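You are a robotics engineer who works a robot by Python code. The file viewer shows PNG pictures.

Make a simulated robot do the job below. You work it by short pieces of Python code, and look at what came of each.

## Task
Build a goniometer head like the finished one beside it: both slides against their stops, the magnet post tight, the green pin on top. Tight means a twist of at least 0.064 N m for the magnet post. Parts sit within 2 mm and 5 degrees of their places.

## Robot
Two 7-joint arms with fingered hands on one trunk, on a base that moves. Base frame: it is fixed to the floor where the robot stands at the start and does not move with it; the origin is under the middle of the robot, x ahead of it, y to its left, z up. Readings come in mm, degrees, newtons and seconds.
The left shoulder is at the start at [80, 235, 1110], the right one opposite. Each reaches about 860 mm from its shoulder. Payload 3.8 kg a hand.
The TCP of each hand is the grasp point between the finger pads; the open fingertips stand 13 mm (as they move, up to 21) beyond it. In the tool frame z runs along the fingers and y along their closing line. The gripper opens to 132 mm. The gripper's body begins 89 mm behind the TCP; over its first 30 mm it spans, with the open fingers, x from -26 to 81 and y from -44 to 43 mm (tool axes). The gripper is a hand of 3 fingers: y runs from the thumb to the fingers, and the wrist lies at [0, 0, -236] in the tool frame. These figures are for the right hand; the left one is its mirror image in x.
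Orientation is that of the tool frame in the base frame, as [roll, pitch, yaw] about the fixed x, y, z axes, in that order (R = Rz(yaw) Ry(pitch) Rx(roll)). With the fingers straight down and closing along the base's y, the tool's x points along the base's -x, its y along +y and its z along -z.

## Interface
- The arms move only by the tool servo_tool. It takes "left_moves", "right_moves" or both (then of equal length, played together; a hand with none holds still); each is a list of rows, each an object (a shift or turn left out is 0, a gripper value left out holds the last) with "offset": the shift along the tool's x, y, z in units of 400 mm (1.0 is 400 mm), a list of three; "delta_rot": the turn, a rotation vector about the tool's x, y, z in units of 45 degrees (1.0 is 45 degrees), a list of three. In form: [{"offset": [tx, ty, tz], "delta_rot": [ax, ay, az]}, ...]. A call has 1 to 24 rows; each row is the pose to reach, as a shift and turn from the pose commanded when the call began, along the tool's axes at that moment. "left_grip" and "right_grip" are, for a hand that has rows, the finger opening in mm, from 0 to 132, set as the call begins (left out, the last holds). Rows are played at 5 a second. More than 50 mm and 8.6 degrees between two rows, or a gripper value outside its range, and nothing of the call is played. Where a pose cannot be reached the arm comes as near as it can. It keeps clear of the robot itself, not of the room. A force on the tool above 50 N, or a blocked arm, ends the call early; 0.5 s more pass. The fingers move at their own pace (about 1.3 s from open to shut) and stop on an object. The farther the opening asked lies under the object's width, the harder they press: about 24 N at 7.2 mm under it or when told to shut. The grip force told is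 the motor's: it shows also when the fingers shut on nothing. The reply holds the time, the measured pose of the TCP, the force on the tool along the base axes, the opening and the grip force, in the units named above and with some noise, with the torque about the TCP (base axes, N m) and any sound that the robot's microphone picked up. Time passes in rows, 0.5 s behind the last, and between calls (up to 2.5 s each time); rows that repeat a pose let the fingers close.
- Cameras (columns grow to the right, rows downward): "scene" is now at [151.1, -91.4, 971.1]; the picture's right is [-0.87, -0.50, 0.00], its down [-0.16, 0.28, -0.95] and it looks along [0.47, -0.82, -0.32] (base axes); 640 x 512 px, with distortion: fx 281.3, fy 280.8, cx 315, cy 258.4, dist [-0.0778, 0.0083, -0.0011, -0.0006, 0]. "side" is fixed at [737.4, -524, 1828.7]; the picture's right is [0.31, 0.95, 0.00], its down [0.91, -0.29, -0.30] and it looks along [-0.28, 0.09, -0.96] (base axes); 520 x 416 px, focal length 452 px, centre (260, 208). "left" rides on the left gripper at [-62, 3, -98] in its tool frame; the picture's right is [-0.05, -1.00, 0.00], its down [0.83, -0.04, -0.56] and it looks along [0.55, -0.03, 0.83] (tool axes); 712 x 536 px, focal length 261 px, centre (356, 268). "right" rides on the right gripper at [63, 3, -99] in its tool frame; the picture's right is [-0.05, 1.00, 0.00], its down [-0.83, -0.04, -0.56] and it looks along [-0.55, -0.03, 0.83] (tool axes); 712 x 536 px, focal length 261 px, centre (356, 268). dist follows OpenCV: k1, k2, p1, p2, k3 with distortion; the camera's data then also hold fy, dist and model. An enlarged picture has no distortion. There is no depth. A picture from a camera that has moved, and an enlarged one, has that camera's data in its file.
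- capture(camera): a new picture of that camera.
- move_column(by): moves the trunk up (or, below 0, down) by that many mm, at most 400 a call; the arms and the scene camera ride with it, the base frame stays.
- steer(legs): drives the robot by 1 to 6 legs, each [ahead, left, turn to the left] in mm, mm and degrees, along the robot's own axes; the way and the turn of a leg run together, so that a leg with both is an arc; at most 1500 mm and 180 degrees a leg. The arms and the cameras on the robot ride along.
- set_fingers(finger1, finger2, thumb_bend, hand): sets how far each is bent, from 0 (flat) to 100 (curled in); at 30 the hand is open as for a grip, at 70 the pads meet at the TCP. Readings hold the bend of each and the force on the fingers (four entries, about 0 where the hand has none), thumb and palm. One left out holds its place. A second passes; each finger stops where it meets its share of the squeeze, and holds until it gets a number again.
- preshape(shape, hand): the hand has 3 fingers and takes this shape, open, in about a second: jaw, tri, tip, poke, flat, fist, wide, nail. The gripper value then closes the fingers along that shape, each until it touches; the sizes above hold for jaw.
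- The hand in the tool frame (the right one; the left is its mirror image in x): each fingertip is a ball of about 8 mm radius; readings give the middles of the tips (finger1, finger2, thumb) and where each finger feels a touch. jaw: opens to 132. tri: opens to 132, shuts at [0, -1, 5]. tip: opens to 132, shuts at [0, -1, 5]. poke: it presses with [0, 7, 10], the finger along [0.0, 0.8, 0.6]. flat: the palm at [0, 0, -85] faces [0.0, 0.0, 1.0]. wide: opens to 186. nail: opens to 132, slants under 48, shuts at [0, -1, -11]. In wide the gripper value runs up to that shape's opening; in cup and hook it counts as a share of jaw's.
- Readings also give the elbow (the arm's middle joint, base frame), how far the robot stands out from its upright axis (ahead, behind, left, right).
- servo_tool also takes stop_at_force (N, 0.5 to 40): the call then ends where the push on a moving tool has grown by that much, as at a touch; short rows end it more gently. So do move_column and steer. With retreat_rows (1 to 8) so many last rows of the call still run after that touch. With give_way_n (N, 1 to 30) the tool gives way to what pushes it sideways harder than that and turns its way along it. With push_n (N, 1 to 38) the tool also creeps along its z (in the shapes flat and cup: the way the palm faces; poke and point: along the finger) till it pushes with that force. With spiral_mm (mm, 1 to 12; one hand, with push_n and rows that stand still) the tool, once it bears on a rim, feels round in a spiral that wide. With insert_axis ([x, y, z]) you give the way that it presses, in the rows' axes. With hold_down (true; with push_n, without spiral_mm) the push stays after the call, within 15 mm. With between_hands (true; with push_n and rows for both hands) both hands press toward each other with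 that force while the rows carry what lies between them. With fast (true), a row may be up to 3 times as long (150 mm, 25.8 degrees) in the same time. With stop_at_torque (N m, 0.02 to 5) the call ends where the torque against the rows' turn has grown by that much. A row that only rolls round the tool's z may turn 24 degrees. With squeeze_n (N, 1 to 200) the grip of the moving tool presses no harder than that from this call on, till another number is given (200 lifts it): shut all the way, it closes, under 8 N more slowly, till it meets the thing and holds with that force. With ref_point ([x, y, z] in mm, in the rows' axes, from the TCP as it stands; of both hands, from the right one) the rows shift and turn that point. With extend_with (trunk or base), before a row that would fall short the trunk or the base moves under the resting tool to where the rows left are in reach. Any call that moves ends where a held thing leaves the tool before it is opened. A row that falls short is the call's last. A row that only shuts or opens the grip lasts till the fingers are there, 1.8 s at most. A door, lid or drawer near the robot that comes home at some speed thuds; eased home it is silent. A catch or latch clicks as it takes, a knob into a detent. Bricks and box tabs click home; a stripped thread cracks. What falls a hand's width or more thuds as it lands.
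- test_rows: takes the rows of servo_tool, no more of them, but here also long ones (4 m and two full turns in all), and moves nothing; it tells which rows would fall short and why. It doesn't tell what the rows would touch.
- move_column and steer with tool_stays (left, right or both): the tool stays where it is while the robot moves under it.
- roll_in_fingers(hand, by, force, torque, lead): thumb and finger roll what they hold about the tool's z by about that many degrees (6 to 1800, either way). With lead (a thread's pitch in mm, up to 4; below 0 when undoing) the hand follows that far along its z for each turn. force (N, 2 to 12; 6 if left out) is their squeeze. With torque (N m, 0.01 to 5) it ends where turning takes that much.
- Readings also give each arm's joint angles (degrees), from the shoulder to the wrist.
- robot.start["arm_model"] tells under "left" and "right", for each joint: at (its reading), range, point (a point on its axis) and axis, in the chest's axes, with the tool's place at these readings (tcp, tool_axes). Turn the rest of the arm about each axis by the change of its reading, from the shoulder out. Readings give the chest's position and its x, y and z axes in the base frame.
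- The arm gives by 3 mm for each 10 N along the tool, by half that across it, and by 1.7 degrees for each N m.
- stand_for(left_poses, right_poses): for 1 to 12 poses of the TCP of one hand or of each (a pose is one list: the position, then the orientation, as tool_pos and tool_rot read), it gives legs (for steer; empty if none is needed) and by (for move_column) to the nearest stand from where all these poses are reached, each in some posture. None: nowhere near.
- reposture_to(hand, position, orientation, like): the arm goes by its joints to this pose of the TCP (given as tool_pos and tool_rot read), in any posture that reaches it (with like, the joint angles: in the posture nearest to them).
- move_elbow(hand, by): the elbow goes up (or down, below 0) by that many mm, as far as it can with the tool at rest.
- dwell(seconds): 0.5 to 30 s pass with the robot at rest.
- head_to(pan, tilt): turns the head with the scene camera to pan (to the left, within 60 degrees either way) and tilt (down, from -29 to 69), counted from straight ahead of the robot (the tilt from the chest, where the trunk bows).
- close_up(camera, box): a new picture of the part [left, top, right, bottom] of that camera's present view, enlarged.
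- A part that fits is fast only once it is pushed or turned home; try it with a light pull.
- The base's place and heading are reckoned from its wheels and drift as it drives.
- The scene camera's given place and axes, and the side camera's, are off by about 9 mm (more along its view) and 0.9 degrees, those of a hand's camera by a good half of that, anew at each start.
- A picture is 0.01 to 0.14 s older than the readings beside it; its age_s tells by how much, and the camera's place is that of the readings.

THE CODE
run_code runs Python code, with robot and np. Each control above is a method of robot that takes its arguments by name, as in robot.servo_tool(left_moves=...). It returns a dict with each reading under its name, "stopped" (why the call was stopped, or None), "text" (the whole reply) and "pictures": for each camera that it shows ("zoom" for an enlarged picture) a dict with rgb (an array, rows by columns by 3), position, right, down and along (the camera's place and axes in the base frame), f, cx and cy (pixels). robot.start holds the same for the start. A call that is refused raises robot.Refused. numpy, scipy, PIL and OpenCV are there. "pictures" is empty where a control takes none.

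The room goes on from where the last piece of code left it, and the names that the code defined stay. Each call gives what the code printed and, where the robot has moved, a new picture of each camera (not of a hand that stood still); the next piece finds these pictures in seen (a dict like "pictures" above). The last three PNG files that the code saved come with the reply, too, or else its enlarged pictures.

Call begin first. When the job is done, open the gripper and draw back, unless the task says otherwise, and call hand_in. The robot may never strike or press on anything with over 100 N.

Request:
begin()

```text
The code runs in /workdir/runs/start0.
time: 0.0
left_tool_pos: [436.3, -53.3, 986.7]
left_tool_rot: [179.9, 0.0, 179.9]
left_wrist_force: [0.1, -1.3, 0.2]
left_torque: [-0.04, 0.04, -0.01]
left_opening: 131.9
left_finger_force: 0.1
left_shape: jaw
left_bend: [30.0, 30.0, 30.0]
left_finger forces: [0.0, 0.1, 0.0, 0.0, 0.0, 0.0]
left_fingertips: [[-11.1, 73.8, 5.0], [11.8, 74.4, 4.8], [0.1, -75.2, 3.7]]
left_joint angles: [113.3, 28.1, -55.7, 92.5, -87.6, 108.5, -0.7]
left_elbow: [402.2, 229.8, 1127.8]
right_tool_pos: [238.1, -370.1, 1139.4]
right_tool_rot: [179.9, 0.0, -180.0]
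right_wrist_force: [-0.3, 0.5, 0.7]
right_torque: [0.0, 0.02, 0.02]
right_opening: 132.1
right_finger_force: 0.1
right_shape: jaw
right_bend: [30.0, 30.0, 30.0]
right_finger forces: [0.1, 0.0, 0.1, 0.0, 0.0, 0.0]
right_fingertips: [[12.1, 73.8, 5.1], [-11.7, 73.5, 5.5], [0.1, -74.9, 4.3]]
right_joint angles: [77.9, 146.7, -24.8, 123.4, -35.5, 99.8, 112.3]
right_elbow: [-38.0, -466.4, 1301.9]
trunk travel left (down, up): [-400.0, 82.0]
robot x, y, heading: [-1.8, 0.3, 0.0]
stands out: [523.0, 280.0, 310.0, 541.0]
chest position: [33.6, -0.9, 1100.3]
chest axes: [[0.9148, 0.0, -0.4039], [0.0, 1.0, 0.0], [0.4039, 0.0, 0.9148]]
head pan, tilt: [-60.2, 18.9]
at 0 s; pictures: scene, right, left, side
```

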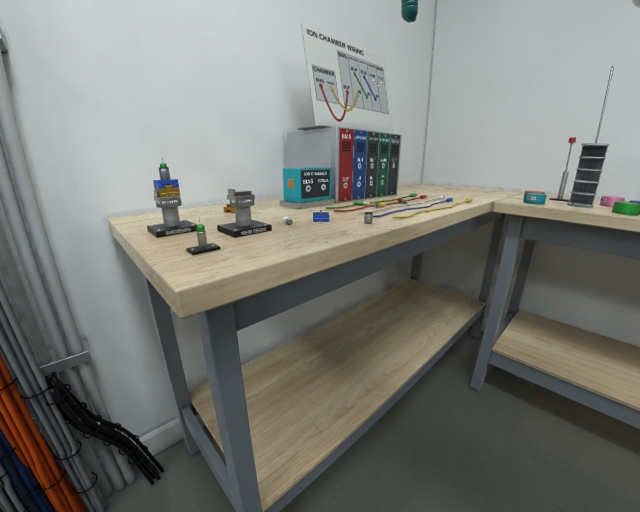

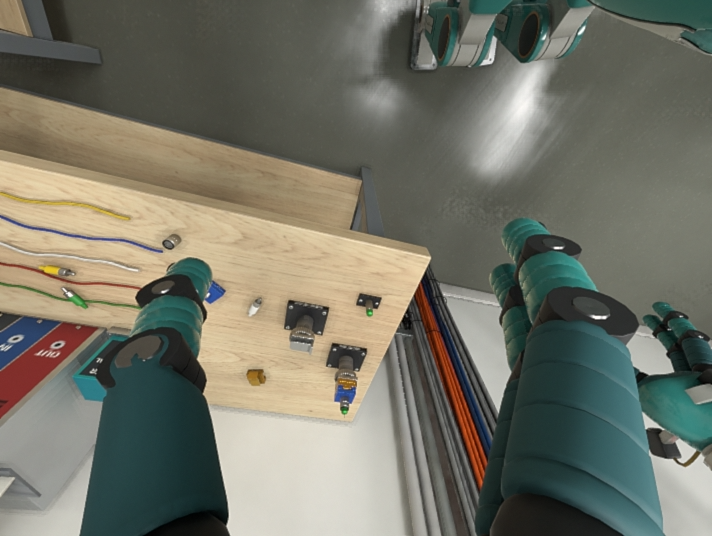

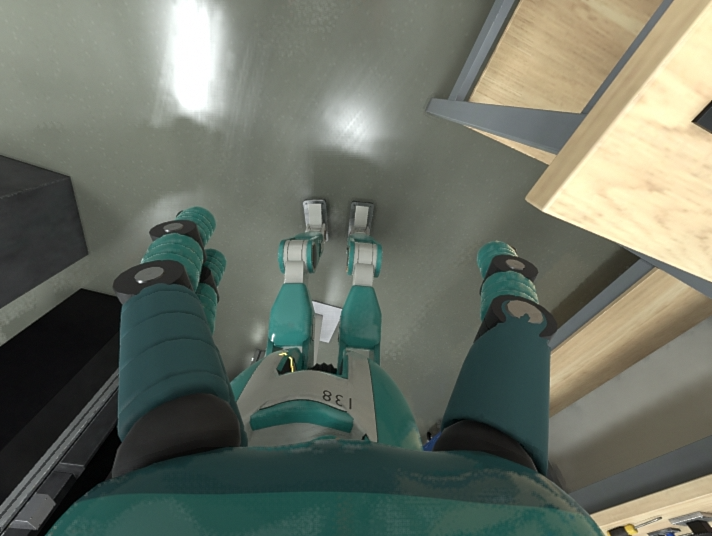

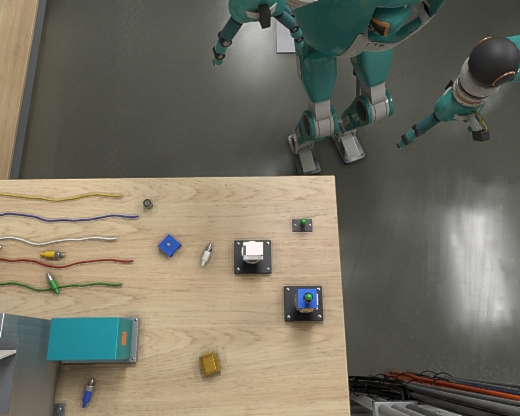

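```python
from PIL import Image
import json
def save(p,name):
    Image.fromarray(p['rgb']).save(name)
print(robot.start.keys())
print(json.dumps(robot.start['arm_model'],default=str))
r=robot.close_up(camera='scene',box=[130,140,290,270]); save(r['pictures']['zoom'],'a.png')
print(r['text']); print({k:v for k,v in r['pictures']['zoom'].items() if k!='rgb'}, r['pictures']['zoom']['rgb'].shape)
r=robot.close_up(camera='side',box=[130,180,350,390]); save(r['pictures']['zoom'],'b.png')
r=robot.close_up(camera='right',box=[230,280,400,430]); save(r['pictures']['zoom'],'c.png')
```

```text
dict_keys(['stopped', 'text', 'time', 'left_tool_pos', 'left_tool_rot', 'left_wrist_force', 'left_torque', 'left_opening', 'left_finger_force', 'left_shape', 'left_bend', 'left_finger forces', 'left_fingertips', 'left_joint angles', 'left_elbow', 'right_tool_pos', 'right_tool_rot', 'right_wrist_force', 'right_torque', 'right_opening', 'right_finger_force', 'right_shape', 'right_bend', 'right_finger forces', 'right_fingertips', 'right_joint angles', 'right_elbow', 'trunk travel left (down, up)', 'robot x, y, heading', 'stands out', 'chest position', 'chest axes', 'head pan, tilt', 'pictures', 'arm_model'])
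{"left": {"at": [113.27, 28.11, -55.68, 92.48, -87.6, 108.54, -0.68], "range": [[-66.0, 170.0], [-23.0, 147.0], [-147.0, 147.0], [2.0, 144.0], [-164.0, 164.0], [-115.0, 115.0], [-172.0, 172.0]], "point": [[20.0, 173.9, 0.0], [38.7, 234.5, 27.2], [126.0, 240.9, 68.4], [327.2, 227.9, 174.0], [342.6, 138.4, 215.1], [318.7, -53.4, 275.0], [340.9, -53.5, 224.6]], "axis": [[0.0, -0.9553, -0.2955], [-0.395, -0.2715, 0.8776], [-0.902, -0.0664, -0.4265], [0.4244, -0.3172, -0.8481], [0.1179, 0.948, -0.2956], [0.9147, 0.0122, 0.4039], [-0.4039, 0.0001, 0.9148]], "slides": [false, false, false, false, false, false, false], "tcp": [414.2, -53.5, 58.8], "tool_axes": [[-0.9148, -0.0003, -0.4039], [-0.0002, 1.0, -0.0002], [0.4039, -0.0001, -0.9148]]}, "right": {"at": [77.88, 146.68, -24.81, 123.4, -35.47, 99.77, 112.28], "range": [[-66.0, 170.0], [-23.0, 147.0], [-147.0, 147.0], [2.0, 144.0], [-164.0, 164.0], [-115.0, 115.0], [-172.0, 172.0]], "point": [[20.0, -173.9, 0.0], [39.9, -238.2, 15.4], [-20.2, -305.7, 49.8], [-145.5, -463.5, 155.5], [-79.7, -445.4, 228.2], [75.3, -369.8, 334.2], [97.5, -369.8, 283.9]], "axis": [[0.0, -0.9553, 0.2955], [-0.21, -0.2889, -0.934], [-0.6217, -0.6978, 0.3556], [-0.5968, 0.7161, 0.3618], [0.7657, 0.3736, 0.5236], [-0.3469, 0.9254, -0.1528], [0.4039, 0.0003, -0.9148]], "slides": [false, false, false, false, false, false, false], "tcp": [170.7, -369.7, 118.0], "tool_axes": [[-0.9148, 0.0, -0.4039], [-0.0001, 1.0, 0.0003], [0.4039, 0.0003, -0.9148]]}}
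3.75 times; it has an f, cx and cy of its own
{'position': array([151.1, -91.4, 971.1]), 'right': array([-0.8674, -0.4976,  0.    ]), 'down': array([-0.1612,  0.281 , -0.9461]), 'along': array([ 0.4707, -0.8207, -0.3239]), 'f': 1056.2, 'cx': 730.9, 'cy': 466.3, 'age_s': 0.027} (512, 640, 3)
at 0 s; pictures: a.png, b.png, c.png
```

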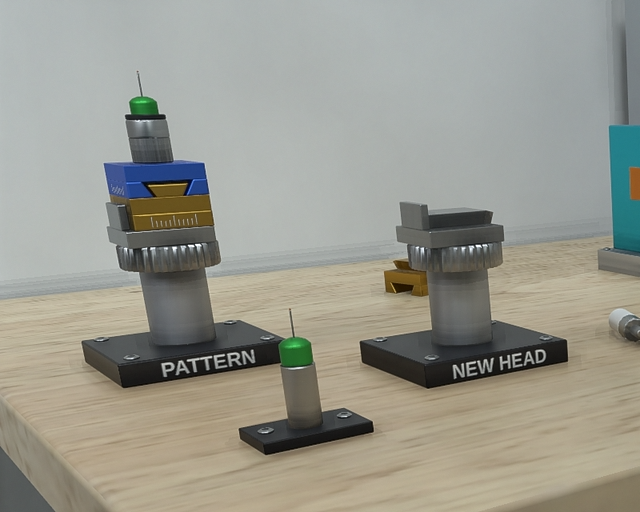

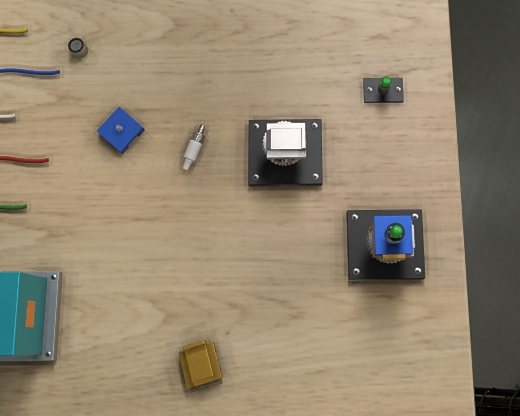

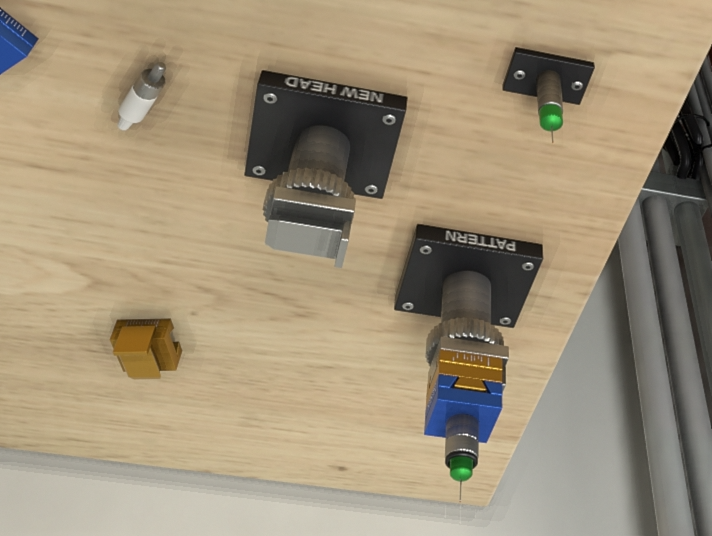

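```python
r=robot.close_up(camera='scene',box=[135,150,205,240]); save(r['pictures']['zoom'],'a.png')
r=robot.close_up(camera='scene',box=[205,175,305,245]); save(r['pictures']['zoom'],'b.png')
r=robot.close_up(camera='scene',box=[295,180,395,250]); save(r['pictures']['zoom'],'c.png')
```

```text
at 0 s; pictures: a.png, b.png, c.png
```

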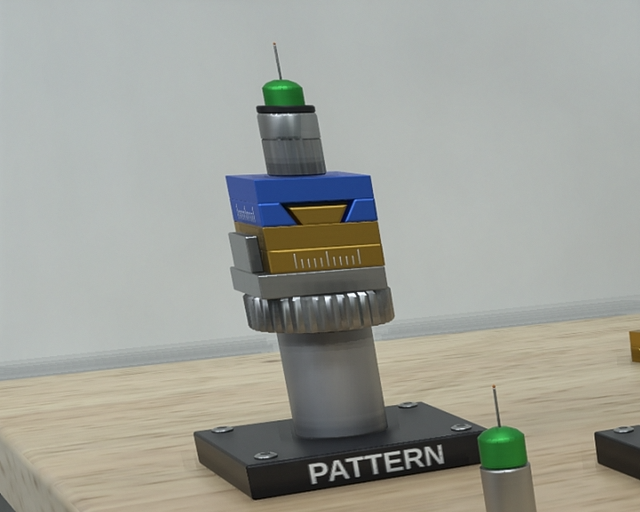

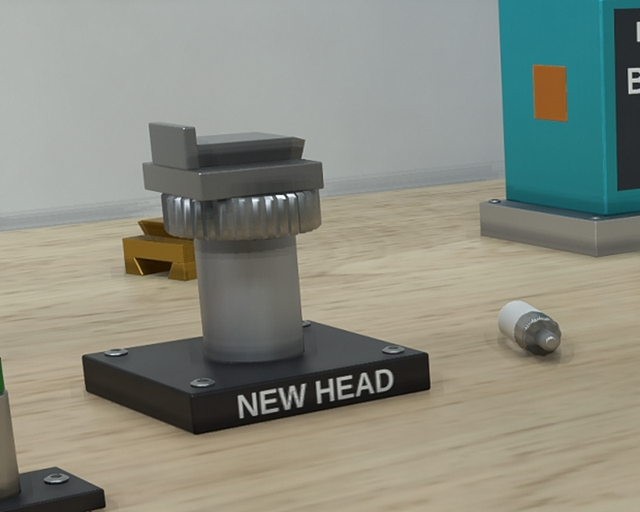

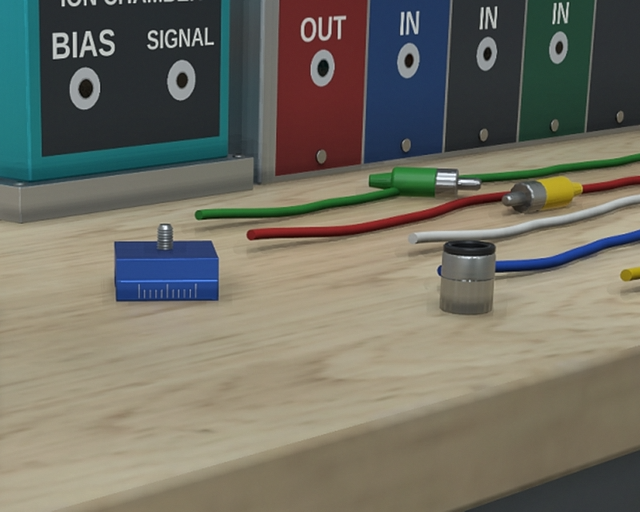

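```python
r=robot.close_up(camera='side',box=[130,190,220,270]); save(r['pictures']['zoom'],'a.png')
r=robot.close_up(camera='side',box=[225,210,335,330]); save(r['pictures']['zoom'],'b.png')
r=robot.close_up(camera='side',box=[170,330,256,398]); save(r['pictures']['zoom'],'c.png')
```

```text
at 0 s; pictures: a.png, b.png, c.png
```

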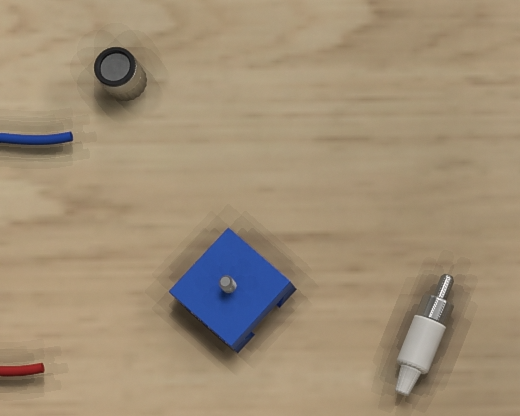

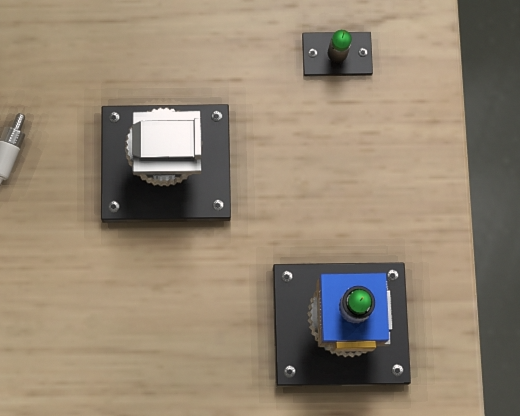

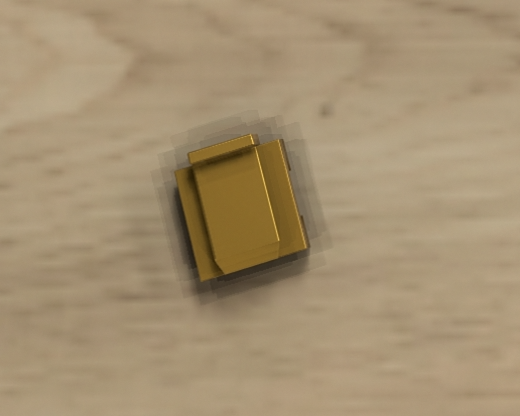

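```python
import cv2
from scipy.spatial.transform import Rotation as Rot
np.set_printoptions(precision=2,suppress=True,linewidth=150)
def cam(p): return {k:v for k,v in p.items() if k!='rgb'}
def ray(p,u,v):
    if p.get('dist') is not None and np.any(np.array(p['dist'])!=0):
        K=np.array([[p['f'],0,p['cx']],[0,p.get('fy',p['f']),p['cy']],[0,0,1]])
        x,y=cv2.undistortPoints(np.array([[[u,v]]],float),K,np.array(p['dist'],float)).ravel()
    else:
        x=(u-p['cx'])/p['f']; y=(v-p['cy'])/p['f']
    d=np.array(p['along'])+x*np.array(p['right'])+y*np.array(p['down'])
    return np.array(p['position'],float),d/np.linalg.norm(d)
def onz(p,u,v,z):
    o,d=ray(p,u,v); return o+d*(z-o[2])/d[2]
def tri(obs):
    A=np.zeros((3,3));b=np.zeros(3);rs=[]
    for p,u,v in obs:
        o,d=ray(p,u,v);M=np.eye(3)-np.outer(d,d);A+=M;b+=M@o;rs.append((o,M))
    X=np.linalg.solve(A,b)
    return X,[round(float(np.linalg.norm(M@(X-o))),2) for o,M in rs]
def proj(p,X):
    d=np.array(X,float)-np.array(p['position'])
    z=d@np.array(p['along']);x=d@np.array(p['right'])/z;y=d@np.array(p['down'])/z
    return np.array([p['cx']+p['f']*x,p['cy']+p['f']*y])
P=robot.start['pictures']
for k in P: print(k,cam(P[k]))
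S,D,Rr=P['scene'],P['side'],P['right']
print('pat pin',tri([(S,163,165),(D,308,297),(Rr,344.5,409)]))
print('pin',tri([(S,200,228),(D,303.5,221.5),(Rr,370,312)]))
print('new',tri([(S,242,193),(D,252.5,247),(Rr,301,346)]))
print('post',tri([(S,368,213),(D,147,202.5),(Rr,168,243)]))
print('corner',tri([(S,178,289),(D,335,176),(Rr,431,256)]))
print('gold',tri([(D,209,363),(Rr,256,378)]))
print('blue',tri([(S,321,211),(D,169,244.5)]))
```

```text
scene {'position': array([151.1, -91.4, 971.1]), 'right': array([-0.87, -0.5 ,  0.  ]), 'down': array([-0.16,  0.28, -0.95]), 'along': array([ 0.47, -0.82, -0.32]), 'f': 281.3, 'cx': 315.0, 'cy': 258.4, 'fy': 280.8, 'dist': array([-0.08,  0.01, -0.  , -0.  ,  0.  ]), 'model': 'radial', 'age_s': 0.027}
right {'position': array([ 175.8, -365.8, 1238. ]), 'right': array([0.05, 1.  , 0.  ]), 'down': array([ 0.83, -0.04,  0.55]), 'along': array([ 0.55, -0.03, -0.83]), 'f': 261.0, 'cx': 356.0, 'cy': 268.0, 'age_s': 0.036}
left {'position': array([ 497.5,  -50.2, 1085. ]), 'right': array([ 0.05, -1.  , -0.  ]), 'down': array([-0.83, -0.04,  0.55]), 'along': array([-0.55, -0.03, -0.83]), 'f': 261.0, 'cx': 356.0, 'cy': 268.0, 'age_s': 0.04}
side {'position': array([ 737.4, -524. , 1828.7]), 'right': array([0.31, 0.95, 0.  ]), 'down': array([ 0.91, -0.29, -0.3 ]), 'along': array([-0.28,  0.09, -0.96]), 'f': 452.0, 'cx': 260.0, 'cy': 208.0, 'age_s': 0.032}
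pat pin (array([ 674.6 , -415.26,  971.94]), [6.86, 5.75, 1.19])
pin (array([ 512.29, -357.89,  879.38]), [6.85, 5.83, 1.43])
new (array([ 542.46, -483.42,  921.85]), [8.38, 5.75, 5.53])
post (array([ 357.94, -673.69,  866.83]), [4.96, 6.83, 2.92])
corner (array([ 420.71, -246.58,  842.83]), [8.85, 8.4, 0.73])
gold (array([ 732.09, -633.64,  861.54]), [2.73, 2.73])
blue (array([ 464.43, -650.79,  863.89]), [7.52, 7.52])
at 0 s; pictures: none, as the robot has not moved
```

```python
import time
state={'r':robot.start}
def upd(r):
    state['r']=r
    if r.get('stopped'): print('STOPPED:',r['stopped'])
    return r
def RR(rpy): return Rot.from_euler('xyz',rpy,degrees=True).as_matrix()
def rpy(R): return Rot.from_matrix(R).as_euler('xyz',degrees=True)
def pose(h,r=None):
    r=r or state['r']; return np.array(r[h+'_tool_pos'],float),RR(r[h+'_tool_rot'])
def Rz(a): return Rot.from_euler('z',a,degrees=True).as_matrix()
RD=np.diag([-1.,1,-1])
def down(yaw): return Rz(yaw)@RD
def mkrows(h,targets,step=40,astep=8,hold=0,start=None):
    p0,R0=start or pose(h); rows=[]; pa,Ra=p0,R0
    for p,R in targets:
        p=np.array(p,float); R=Ra if R is None else R
        rv=Rot.from_matrix(Ra.T@R).as_rotvec()
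        n=int(max(1,np.ceil(np.linalg.norm(p-pa)/step),np.ceil(np.degrees(np.linalg.norm(rv))/astep)))
        for i in range(1,n+1):
            pi=pa+(p-pa)*i/n; Ri=Ra@Rot.from_rotvec(rv*i/n).as_matrix()
            rows.append({'offset':(R0.T@(pi-p0)/400).tolist(),'delta_rot':(np.degrees(Rot.from_matrix(R0.T@Ri).as_rotvec())/45).tolist()})
        pa,Ra=p,R
    return rows+[rows[-1]]*hold
def go(h,p,R=None,grip=None,step=40,astep=8,hold=0,**kw):
    p=np.array(p,float)
    while True:
        p0,R0=pose(h); R=R0 if R is None else R
        rv=Rot.from_matrix(R0.T@R).as_rotvec()
        n=max(np.linalg.norm(p-p0)/step,np.degrees(np.linalg.norm(rv))/astep)
        lim=min(24-hold,int(170/astep) if np.degrees(np.linalg.norm(rv))>170 else 24)
        fr=1 if n<=lim else (lim-0.01)/n
        rows=mkrows(h,[(p0+(p-p0)*fr,R0@Rot.from_rotvec(rv*fr).as_matrix())],step,astep,hold if fr==1 else 0)
        a={h+'_moves':rows}
        if grip is not None: a[h+'_grip']=grip
        r=upd(robot.servo_tool(**a,**kw))
        if fr==1 or r.get('stopped'): return r
        if np.linalg.norm(pose(h)[0]-(p0+(p-p0)*fr))>15: print('fell short'); return r
def show(h,r=None):
    r=r or state['r']
    print(h,'pos',r[h+'_tool_pos'],'rot',r[h+'_tool_rot'],'F',r[h+'_wrist_force'],'T',r[h+'_torque'],'open',r[h+'_opening'],'gf',r[h+'_finger_force'],'q',r[h+'_joint angles'])
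def pl(p,R): return list(map(float,p))+list(map(float,rpy(R)))
pts=[(542,-483,930),(358,-674,860),(732,-634,860),(464,-651,860),(512,-358,885),(542,-483,1050)]
r=robot.stand_for(right_poses=[pl(p,down(-18)) for p in pts]); print(r)
r=robot.stand_for(left_poses=[pl(p,down(-18)) for p in pts]); print(r)
```

```text
{'stopped': None, 'text': 'legs: [[150.0, -225.0, 0.0], [0.0, 0.0, 15.0]]\nby: 0.0', 'legs': [[150.0, -225.0, 0.0], [0.0, 0.0, 15.0]], 'by': 0.0, 'pictures': {}}
{'stopped': None, 'text': 'legs: [[150.0, -600.0, 0.0], [0.0, 0.0, -15.0]]\nby: 0.0', 'legs': [[150.0, -600.0, 0.0], [0.0, 0.0, -15.0]], 'by': 0.0, 'pictures': {}}
at 0 s; pictures: scene, side
```

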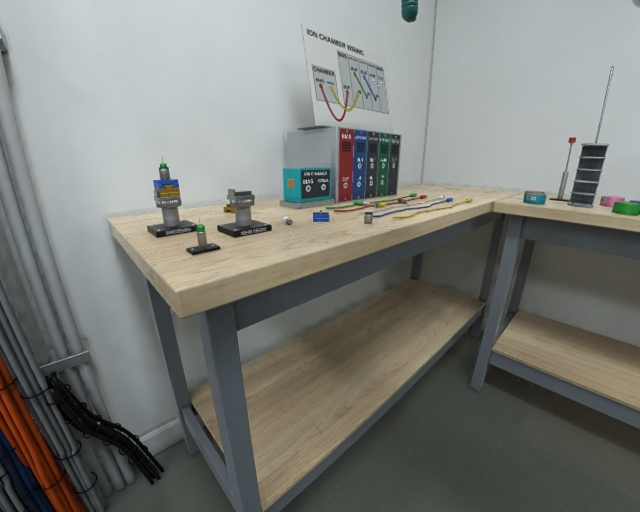

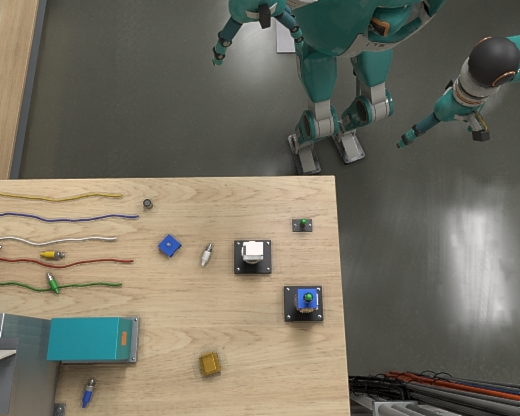

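```python
r=go('left',(380,200,1120),down(0)); show('left')
r=upd(robot.steer(legs=[[100,-270,0],[0,0,-18]])); print(r['text'])
r=upd(robot.head_to(pan=-25,tilt=15)); print(r['head pan, tilt'])
```

```text
left pos [378.9, 199.8, 1121.4] rot [-179.8, 0.1, 180.0] F [0.2, 0.9, -0.1] T [0.01, -0.02, 0.04] open 131.9 gf 0.0 q [127.4, 78.5, -59.7, 114.4, -56.1, 109.5, -16.7]
time: 6.2
left_tool_pos: [519.5, -189.8, 1121.2]
left_tool_rot: [179.9, 0.0, 162.5]
left_wrist_force: [-0.8, -0.3, 0.0]
left_torque: [0.01, -0.01, -0.02]
left_opening: 131.9
left_finger_force: 0.0
left_shape: jaw
left_bend: [30.0, 30.0, 30.0]
left_finger forces: [0.0, 0.0, 0.0, 0.1, 0.0, 0.0]
left_fingertips: [[-11.1, 73.8, 5.0], [11.8, 74.4, 4.8], [0.1, -75.2, 3.7]]
left_joint angles: [127.5, 78.4, -59.8, 114.2, -56.1, 109.7, -16.6]
left_elbow: [500.1, 83.4, 1244.0]
right_tool_pos: [212.2, -690.2, 1139.1]
right_tool_rot: [180.0, 0.0, 162.4]
right_wrist_force: [0.3, -0.5, 0.3]
right_torque: [0.03, 0.03, 0.01]
right_opening: 132.1
right_finger_force: 0.1
right_shape: jaw
right_bend: [30.0, 30.0, 30.0]
right_finger forces: [0.0, 0.0, 0.0, 0.0, 0.0, 0.0]
right_fingertips: [[12.1, 73.8, 5.1], [-11.7, 73.5, 5.5], [0.1, -74.9, 4.3]]
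right_joint angles: [77.7, 146.6, -25.0, 123.7, -35.6, 99.4, 112.3]
right_elbow: [-81.4, -695.1, 1306.4]
trunk travel left (down, up): [-402.0, 80.0]
robot x, y, heading: [97.7, -262.7, -18.1]
stands out: [467.0, 280.0, 523.0, 541.0]
chest position: [127.9, -274.3, 1101.2]
chest axes: [[0.8735, -0.277, -0.4004], [0.3023, 0.9532, -0.0001], [0.3817, -0.1209, 0.9163]]
head pan, tilt: [-60.2, 18.9]
[-25.1, 15.1]
at 8 s; pictures: scene, right, left, side
```

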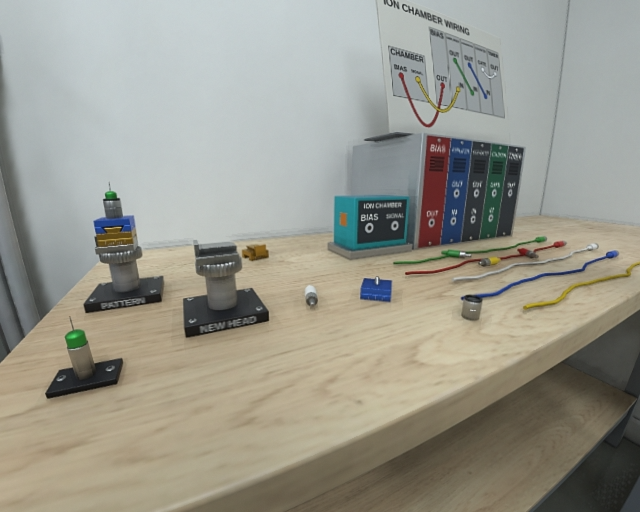

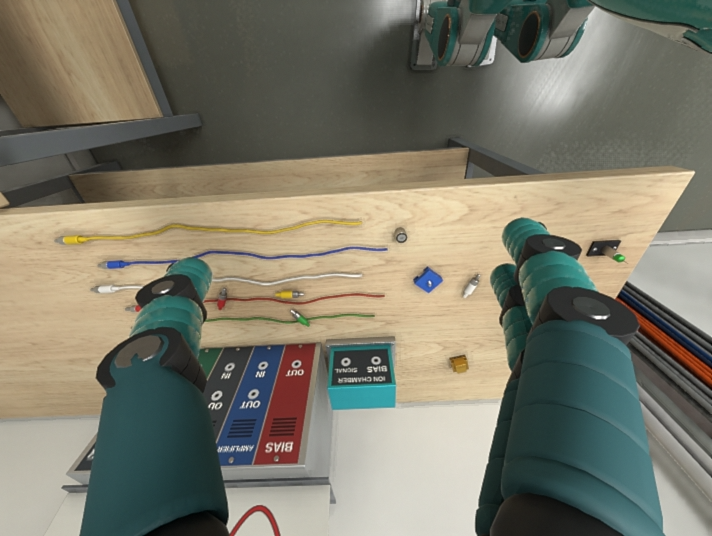

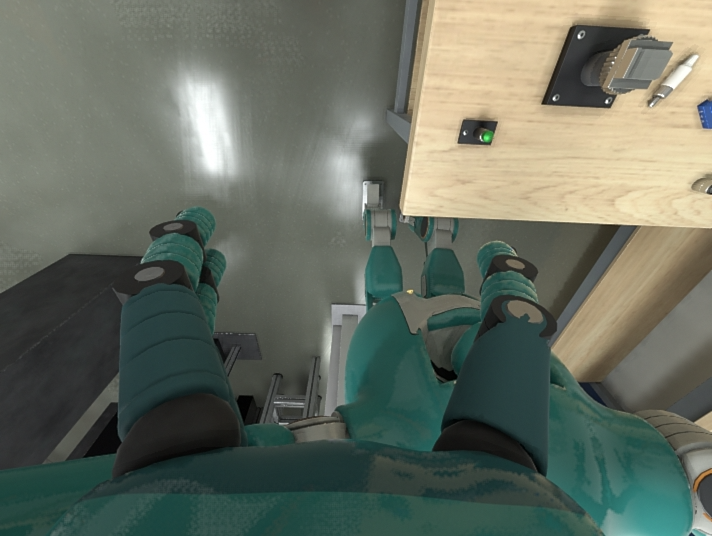

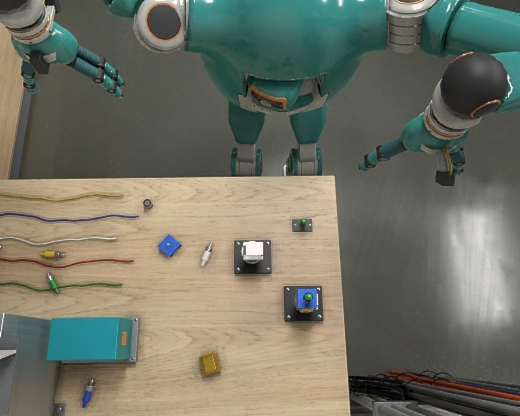

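```python
print(cam(seen['scene']))
Z={}
def zoom(c,box,name=None,key=None):
    r=robot.close_up(camera=c,box=[int(round(b)) for b in box]); p=r['pictures']['zoom']
    if name: save(p,name)
    if key: Z[key]=p
    return p
zoom('scene',[70,175,160,265],'a.png','s1pat')
zoom('scene',[175,222,280,302],'b.png','s1new')
zoom('scene',[345,260,495,330],'c.png','s1blue')
def test(h,p,R):
    p0,R0=pose(h)
    row={'offset':(R0.T@(np.array(p)-p0)/400).tolist(),'delta_rot':(np.degrees(Rot.from_matrix(R0.T@R).as_rotvec())/45).tolist()}
    return robot.test_rows(**{h+'_moves':[row]})['text']
for yaw in [-18,72,-108,162]:
    print(yaw,'gold',test('right',(732,-634,860),down(yaw)))
    print(yaw,'new',test('right',(542,-483,930),down(yaw)))
```

```text
{'position': array([ 268.9, -367.1,  980.1]), 'right': array([-0.68, -0.73,  0.  ]), 'down': array([-0.19,  0.18, -0.97]), 'along': array([ 0.71, -0.65, -0.26]), 'f': 281.3, 'cx': 315.0, 'cy': 258.4, 'fy': 280.8, 'dist': array([-0.08,  0.01, -0.  , -0.  ,  0.  ]), 'model': 'radial', 'age_s': 0.051}
-18 gold right hand would fall short: row 1 (row 1: the arm is stretched; short by 21.0 mm and 0.0 degrees; the last pose is in reach with the trunk moved by -100.0 mm; with extend_with the robot looks for a place from which the rows are in reach)
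right fingertips at the last pose, as now bent (base frame): [[743.0, -559.0, 856.0], [766.0, -566.0, 856.0], [708.0, -704.0, 857.0]]
-18 new every row is in reach
right fingertips at the last pose, as now bent (base frame): [[553.0, -408.0, 926.0], [576.0, -415.0, 926.0], [518.0, -553.0, 927.0]]
72 gold right hand would fall short: row 1 (row 1: the arm is stretched; short by 21.0 mm and 3.0 degrees; the last pose is in reach with the trunk moved by -100.0 mm; with extend_with the robot looks for a place from which the rows are in reach)
right fingertips at the last pose, as now bent (base frame): [[657.0, -622.0, 856.0], [665.0, -599.0, 856.0], [803.0, -656.0, 857.0]]
72 new every row is in reach
right fingertips at the last pose, as now bent (base frame): [[467.0, -471.0, 926.0], [475.0, -448.0, 926.0], [613.0, -505.0, 927.0]]
-108 gold right hand would fall short: row 1 (row 1: joint 3, 7 at its end (1 is at the shoulder); short by 258.0 mm and 40.0 degrees; the last pose is in reach with the trunk moved by -100.0 mm; with extend_with the robot looks for a place from which the rows are in reach)
right fingertips at the last pose, as now bent (base frame): [[806.0, -645.0, 856.0], [798.0, -667.0, 856.0], [660.0, -610.0, 857.0]]
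-108 new right hand would fall short: row 1 (row 1: joint 2, 7 at its end (1 is at the shoulder); short by 242.0 mm and 49.0 degrees; another posture of the arm reaches the last pose; with extend_with the robot looks for a place from which the rows are in reach)
right fingertips at the last pose, as now bent (base frame): [[616.0, -494.0, 926.0], [608.0, -516.0, 926.0], [470.0, -459.0, 927.0]]
162 gold right hand would fall short: row 1 (row 1: joint 4 at its end (1 is at the shoulder); short by 20.0 mm and 6.0 degrees; the last pose is in reach with the trunk moved by -100.0 mm; with extend_with the robot looks for a place from which the rows are in reach)
right fingertips at the last pose, as now bent (base frame): [[720.0, -707.0, 856.0], [697.0, -700.0, 856.0], [755.0, -562.0, 857.0]]
162 new every row is in reach
right fingertips at the last pose, as now bent (base frame): [[530.0, -556.0, 926.0], [507.0, -549.0, 926.0], [565.0, -411.0, 927.0]]
at 8 s; pictures: scene, side, a.png, b.png, c.png
```

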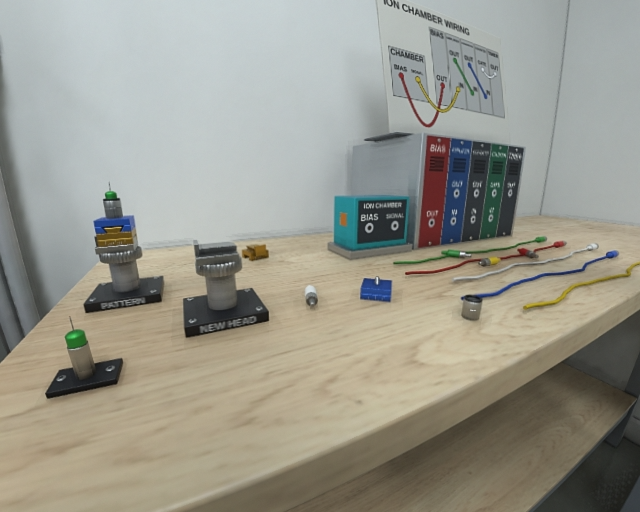

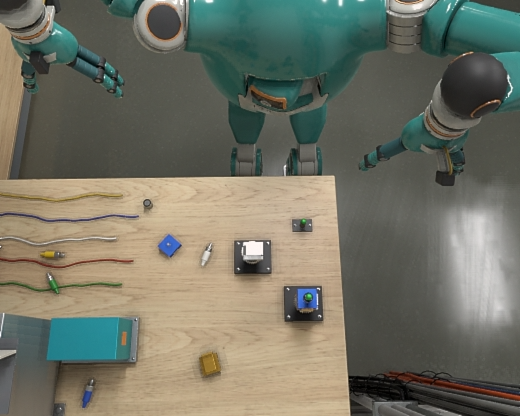

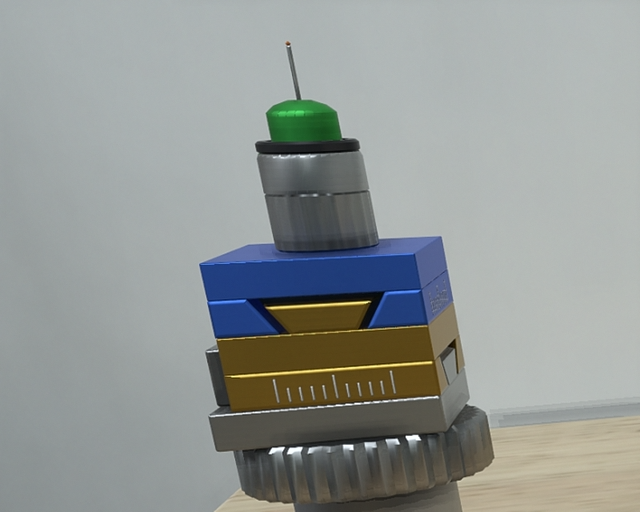

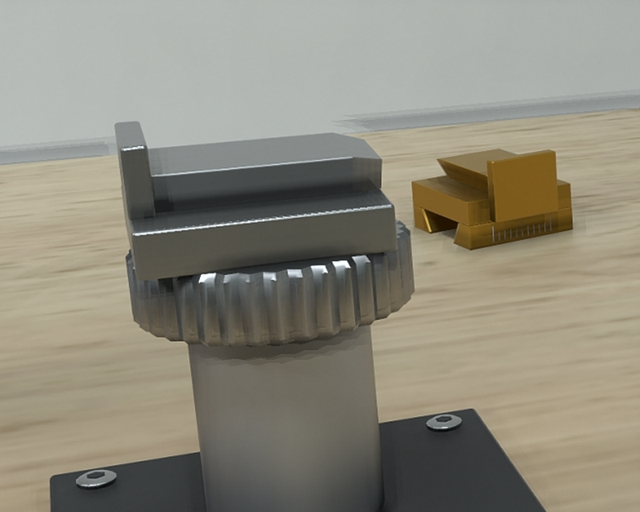

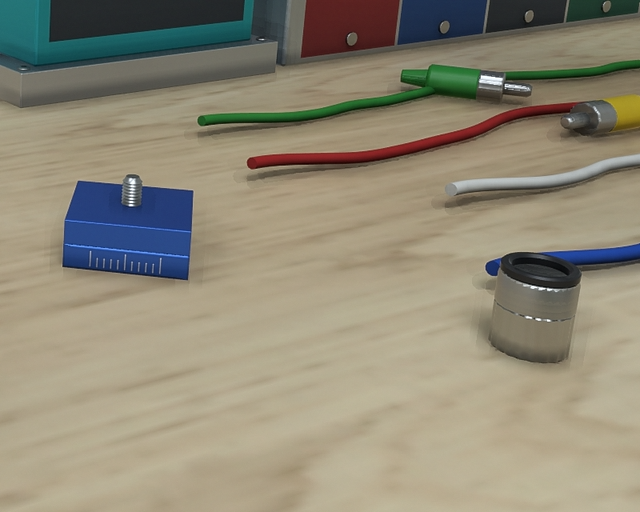

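```python
r=upd(robot.steer(legs=[[60,-30,0]])); print(r['robot x, y, heading'],r['chest position'],r['stands out'])
r=upd(robot.head_to(pan=-5,tilt=15)); print(r['head pan, tilt'])
for yaw in [-18,0,72,90,162,180]:
    print(yaw,'gold',test('right',(732,-634,860),down(yaw)).split('\n')[0])
    print(yaw,'new',test('right',(542,-483,930),down(yaw)).split('\n')[0])
```

```text
[144.3, -312.6, -17.6] [176.6, -321.9, 1101.6] [468.0, 280.0, 523.0, 542.0]
[-5.0, 15.1]
-18 gold every row is in reach
-18 new every row is in reach
0 gold every row is in reach
0 new every row is in reach
72 gold every row is in reach
72 new every row is in reach
90 gold every row is in reach
90 new every row is in reach
162 gold every row is in reach
162 new every row is in reach
180 gold right hand would fall short: row 1 (row 1: joint 2, 7 at its end (1 is at the shoulder); short by 376.0 mm and 110.0 degrees; another posture of the arm reaches the last pose; with extend_with the robot looks for a place from which the rows are in reach)
180 new right hand would fall short: row 1 (row 1: joint 2, 7 at its end (1 is at the shoulder); short by 306.0 mm and 114.0 degrees; another posture of the arm reaches the last pose; with extend_with the robot looks for a place from which the rows are in reach)
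at 10 s; pictures: scene, right, left, side
```

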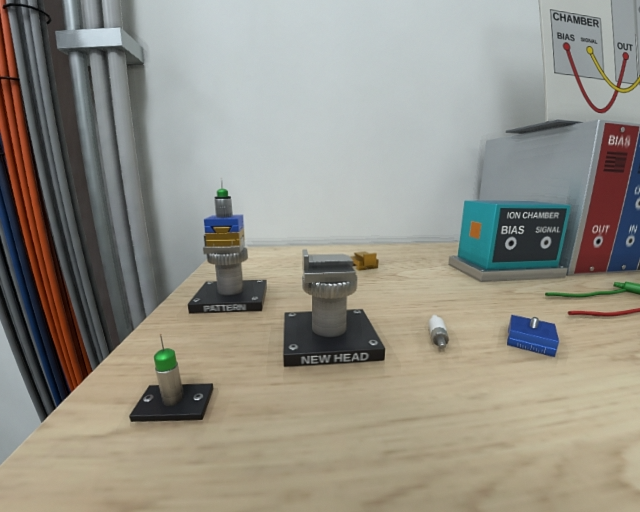

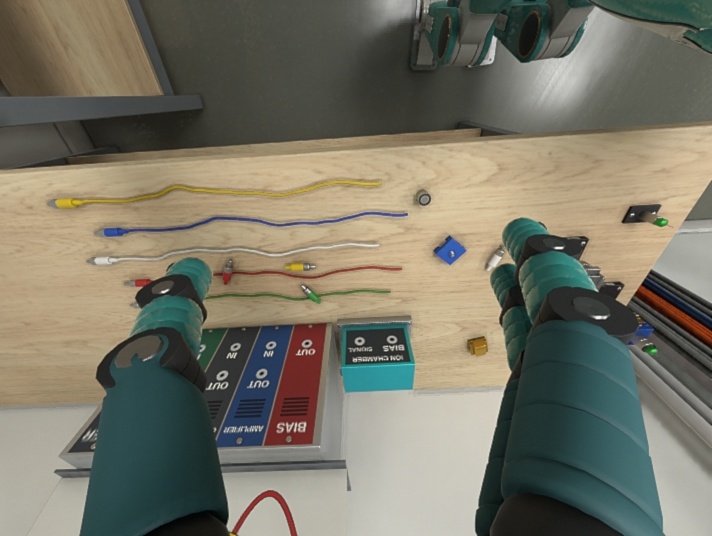

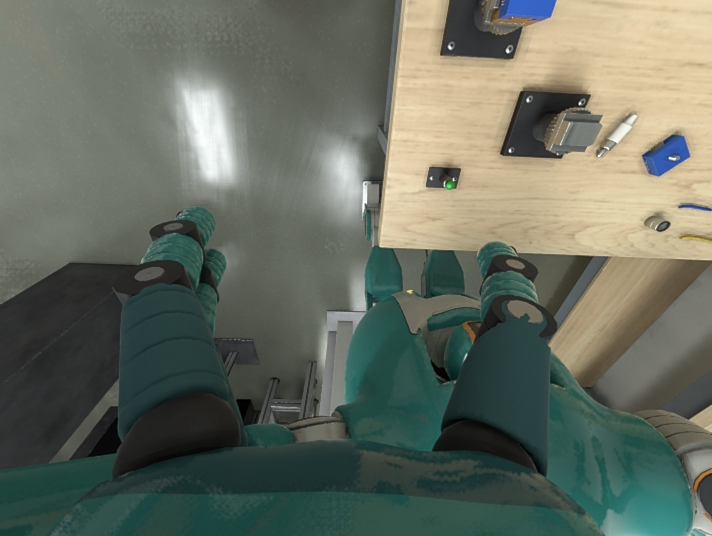

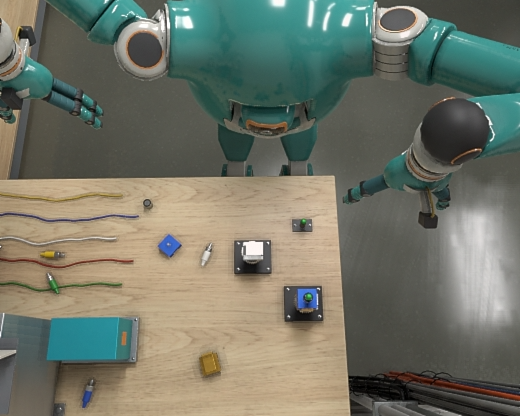

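```python
V=[]
def snap(h='right',store=True):
    r=robot.capture(camera=h); p=r['pictures'][h]
    return r,p
def rest(h='right',n=3):
    r=upd(robot.dwell(seconds=0.5)); return r
r=go('right',(400,-600,1100),down(-18)); show('right')
r=go('right',(480,-530,1000),down(-18),hold=2); show('right')
r,p=snap(); print(r.keys()); print(r['text']); print(cam(p))
```

```text
right pos [400.6, -599.1, 1100.1] rot [-179.9, -0.1, 162.3] F [0.6, 0.3, -0.3] T [0.04, 0.0, 0.0] open 132.1 gf 0.0 q [17.0, 144.9, 36.6, 118.1, -33.6, 81.2, 140.4]
right pos [460.5, -547.1, 1026.1] rot [179.8, 0.4, 161.7] F [-0.4, 0.6, 0.7] T [-0.04, 0.01, -0.04] open 132.1 gf 0.0 q [-39.3, 146.6, 91.2, 115.0, -60.0, 87.0, 165.5]
dict_keys(['stopped', 'text', 'taken', 'pictures'])
taken
{'position': array([ 400.5, -523.3, 1122.5]), 'right': array([0.36, 0.93, 0.  ]), 'down': array([ 0.77, -0.3 ,  0.56]), 'along': array([ 0.52, -0.2 , -0.83]), 'f': 261.0, 'cx': 356.0, 'cy': 268.0, 'age_s': 0.036}
at 13 s; pictures: scene, right, side
```

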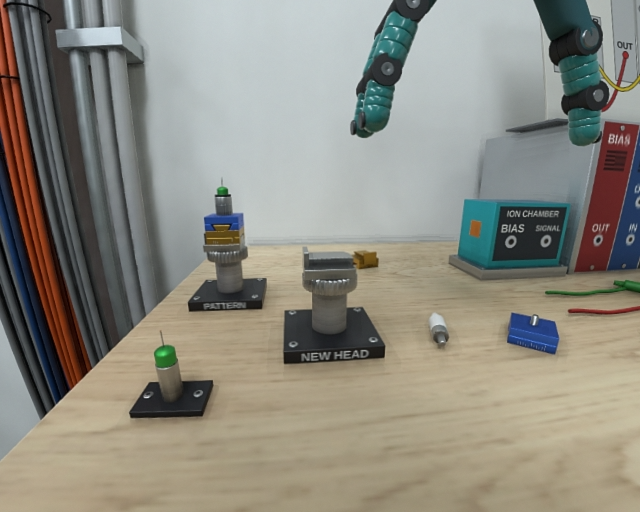

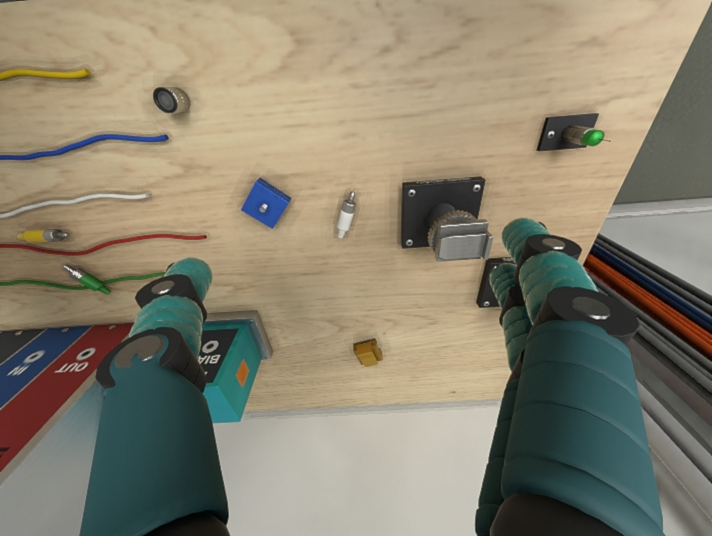

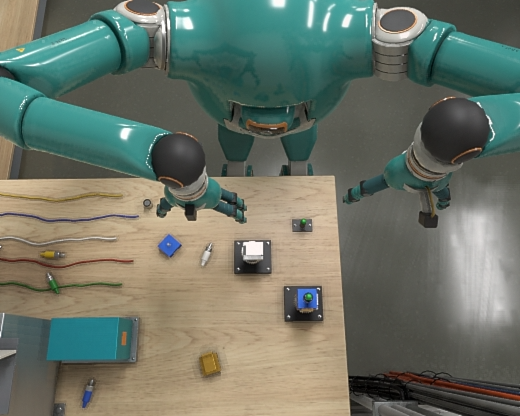

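```python
print(state['r']['text'])
AM=robot.start['arm_model']
def fk(h,q,r=None):
    r=r or state['r']; m=AM[h]
    R=np.eye(3);t=np.zeros(3);pts=[]
    for i in range(7):
        a=np.array(m['axis'][i]);a=a/np.linalg.norm(a);c=np.array(m['point'][i])
        pts.append(R@c+t)
        Ri=Rot.from_rotvec(a*np.radians(q[i]-m['at'][i])).as_matrix()
        t=R@(c-Ri@c)+t;R=R@Ri
    p=R@np.array(m['tcp'])+t; Rt=R@np.array(m['tool_axes']).T
    C=np.array(r['chest axes']).T;c0=np.array(r['chest position'])
    return C@p+c0,C@Rt,[C@x+c0 for x in pts]
q=state['r']['right_joint angles'];p,R,pts=fk('right',q);print(p,rpy(R),pts[3])
from scipy.optimize import least_squares
def ik(h,p,R,q0,w=0.02):
    rg=np.array(AM[h]['range']);q0=np.clip(q0,rg[:,0]+1,rg[:,1]-1)
    def f(q):
        a,b,_=fk(h,q);return np.r_[a-p,np.degrees(Rot.from_matrix(R.T@b).as_rotvec())*3,w*(q-q0)]
    s=least_squares(f,q0,bounds=(rg[:,0],rg[:,1]));return s.x,np.linalg.norm(s.fun[:6])
rng=np.random.default_rng(0);rg=np.array(AM['right']['range'])
for k in range(20):
    q,e=ik('right',np.array([520,-540,980.]),down(72),rng.uniform(rg[:,0],rg[:,1]),w=0.005)
    if e<1: print(q,fk('right',q)[2][3], np.min(np.minimum(q-rg[:,0],rg[:,1]-q)))
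```

```text
time: 13.2
left_tool_pos: [566.0, -235.6, 1121.3]
left_tool_rot: [179.9, 0.1, 162.5]
left_wrist_force: [0.6, -1.0, -0.1]
left_torque: [-0.02, -0.02, 0.01]
left_opening: 131.9
left_finger_force: 0.0
left_shape: jaw
left_bend: [30.0, 30.0, 30.0]
left_finger forces: [0.0, 0.0, 0.0, 0.1, 0.1, 0.0]
left_fingertips: [[-11.1, 73.8, 5.0], [11.8, 74.4, 4.8], [0.1, -75.2, 3.7]]
left_joint angles: [127.9, 78.4, -59.6, 114.0, -55.9, 110.0, -16.5]
left_elbow: [545.9, 37.2, 1243.1]
right_tool_pos: [460.5, -547.1, 1026.1]
right_tool_rot: [179.8, 0.4, 161.7]
right_wrist_force: [-0.4, 0.6, 0.7]
right_torque: [-0.04, 0.01, -0.04]
right_opening: 132.1
right_finger_force: 0.0
right_shape: jaw
right_bend: [30.0, 30.0, 30.0]
right_finger forces: [0.0, 0.0, 0.0, 0.1, 0.0, 0.0]
right_fingertips: [[12.1, 73.8, 5.1], [-11.7, 73.5, 5.5], [0.1, -74.9, 4.3]]
right_joint angles: [-39.3, 146.6, 91.2, 115.0, -60.0, 87.0, 165.5]
right_elbow: [276.0, -783.9, 1261.7]
right hand out of reach, approached as far as the arm can: row 4 (row 4: joint 2 at its end (1 is at the shoulder); short by 33.0 mm and 0.0 degrees)
right joints allow a turn about the tool's z of: [10.0, -340.0]
trunk travel left (down, up): [-402.0, 80.0]
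robot x, y, heading: [144.4, -312.7, -17.6]
stands out: [466.0, 280.0, 523.0, 477.0]
chest position: [175.3, -322.0, 1101.8]
chest axes: [[0.8719, -0.2766, -0.404], [0.3024, 0.9532, -0.0001], [0.3851, -0.122, 0.9148]]
head pan, tilt: [-5.0, 15.1]
[ 460.53 -546.18 1026.42] [179.71   0.36 161.67] [ 275.64 -783.39 1261.47]
[ 170.     47.66 -140.59  113.57  -37.53   51.77   52.77] [ 305.77 -666.73 1382.07] 1.8405216906103306e-08
[ 97.67  49.77 -42.55 113.67 -84.74 115.    85.16] [ 388.56 -776.04 1088.08] 6.394884621840902e-13
[135.83  63.09 -93.87 114.57 -66.33  79.54  76.05] [ 341.   -775.79 1258.66] 29.425126974507947
[  97.67   49.77  -42.54  113.66   95.25 -115.    -94.85] [ 388.55 -776.04 1088.05] 1.4210854715202004e-14
[ 170.     47.66 -140.59  113.57  -37.53   51.77   52.77] [ 305.77 -666.73 1382.07] 4.831690603168681e-13
at 13 s; pictures: none, as the robot has not moved
```

```python
r=go('right',(400,-640,1130),down(10)); show('right')
tp=np.array([420,-620,1130.])
q,e=ik('right',tp,down(72),np.array([135,63,-94,114,-66,80,76.]));print(q,e)
try:
    r=upd(robot.reposture_to(hand='right',position=tp.tolist(),orientation=rpy(down(72)).tolist(),like=q.tolist())); show('right'); print(r['text'])
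except robot.Refused as ex: print('refused',ex)
```

```text
right pos [400.5, -640.7, 1127.2] rot [180.0, -0.3, -170.1] F [0.7, -0.5, 0.1] T [0.0, -0.01, 0.05] open 132.1 gf 0.0 q [-35.2, 130.4, 100.9, 110.9, -52.0, 107.6, 126.7]
[149.57  84.87 -84.53 117.48 -49.96 102.32  68.19] 0.0035958242858623573
right pos [420.8, -620.5, 1129.4] rot [-179.8, 0.2, -108.1] F [0.3, -0.4, -0.3] T [0.01, -0.03, 0.02] open 132.1 gf 0.0 q [150.1, 85.0, -85.4, 117.8, -50.0, 101.7, 68.0]
time: 21.4
left_tool_pos: [566.3, -235.8, 1121.2]
left_tool_rot: [179.9, 0.0, 162.5]
left_wrist_force: [-0.2, -0.9, 0.3]
left_torque: [0.02, -0.03, 0.0]
left_opening: 131.9
left_finger_force: 0.1
left_shape: jaw
left_bend: [30.0, 30.0, 30.0]
left_finger forces: [0.0, 0.0, 0.0, 0.0, 0.1, 0.1]
left_fingertips: [[-11.1, 73.8, 5.0], [11.8, 74.4, 4.8], [0.1, -75.2, 3.7]]
left_joint angles: [127.6, 78.4, -59.7, 114.2, -56.1, 109.8, -16.6]
left_elbow: [545.9, 39.0, 1242.4]
right_tool_pos: [420.8, -620.5, 1129.4]
right_tool_rot: [-179.8, 0.2, -108.1]
right_wrist_force: [0.3, -0.4, -0.3]
right_torque: [0.01, -0.03, 0.02]
right_opening: 132.1
right_finger_force: 0.0
right_shape: jaw
right_bend: [30.0, 30.0, 30.0]
right_finger forces: [0.1, 0.1, 0.0, 0.0, 0.0, 0.0]
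right_fingertips: [[12.1, 73.8, 5.1], [-11.7, 73.5, 5.5], [0.1, -74.9, 4.3]]
right_joint angles: [150.1, 85.0, -85.4, 117.8, -50.0, 101.7, 68.0]
right_elbow: [215.7, -828.2, 1284.0]
trunk travel left (down, up): [-402.0, 80.0]
robot x, y, heading: [144.5, -312.7, -17.6]
stands out: [467.0, 280.0, 523.0, 535.0]
chest position: [175.2, -321.8, 1101.4]
chest axes: [[0.8728, -0.2768, -0.402], [0.3023, 0.9532, 0.0], [0.3831, -0.1215, 0.9157]]
head pan, tilt: [-5.0, 15.1]
at 21 s; pictures: scene, right, side
```

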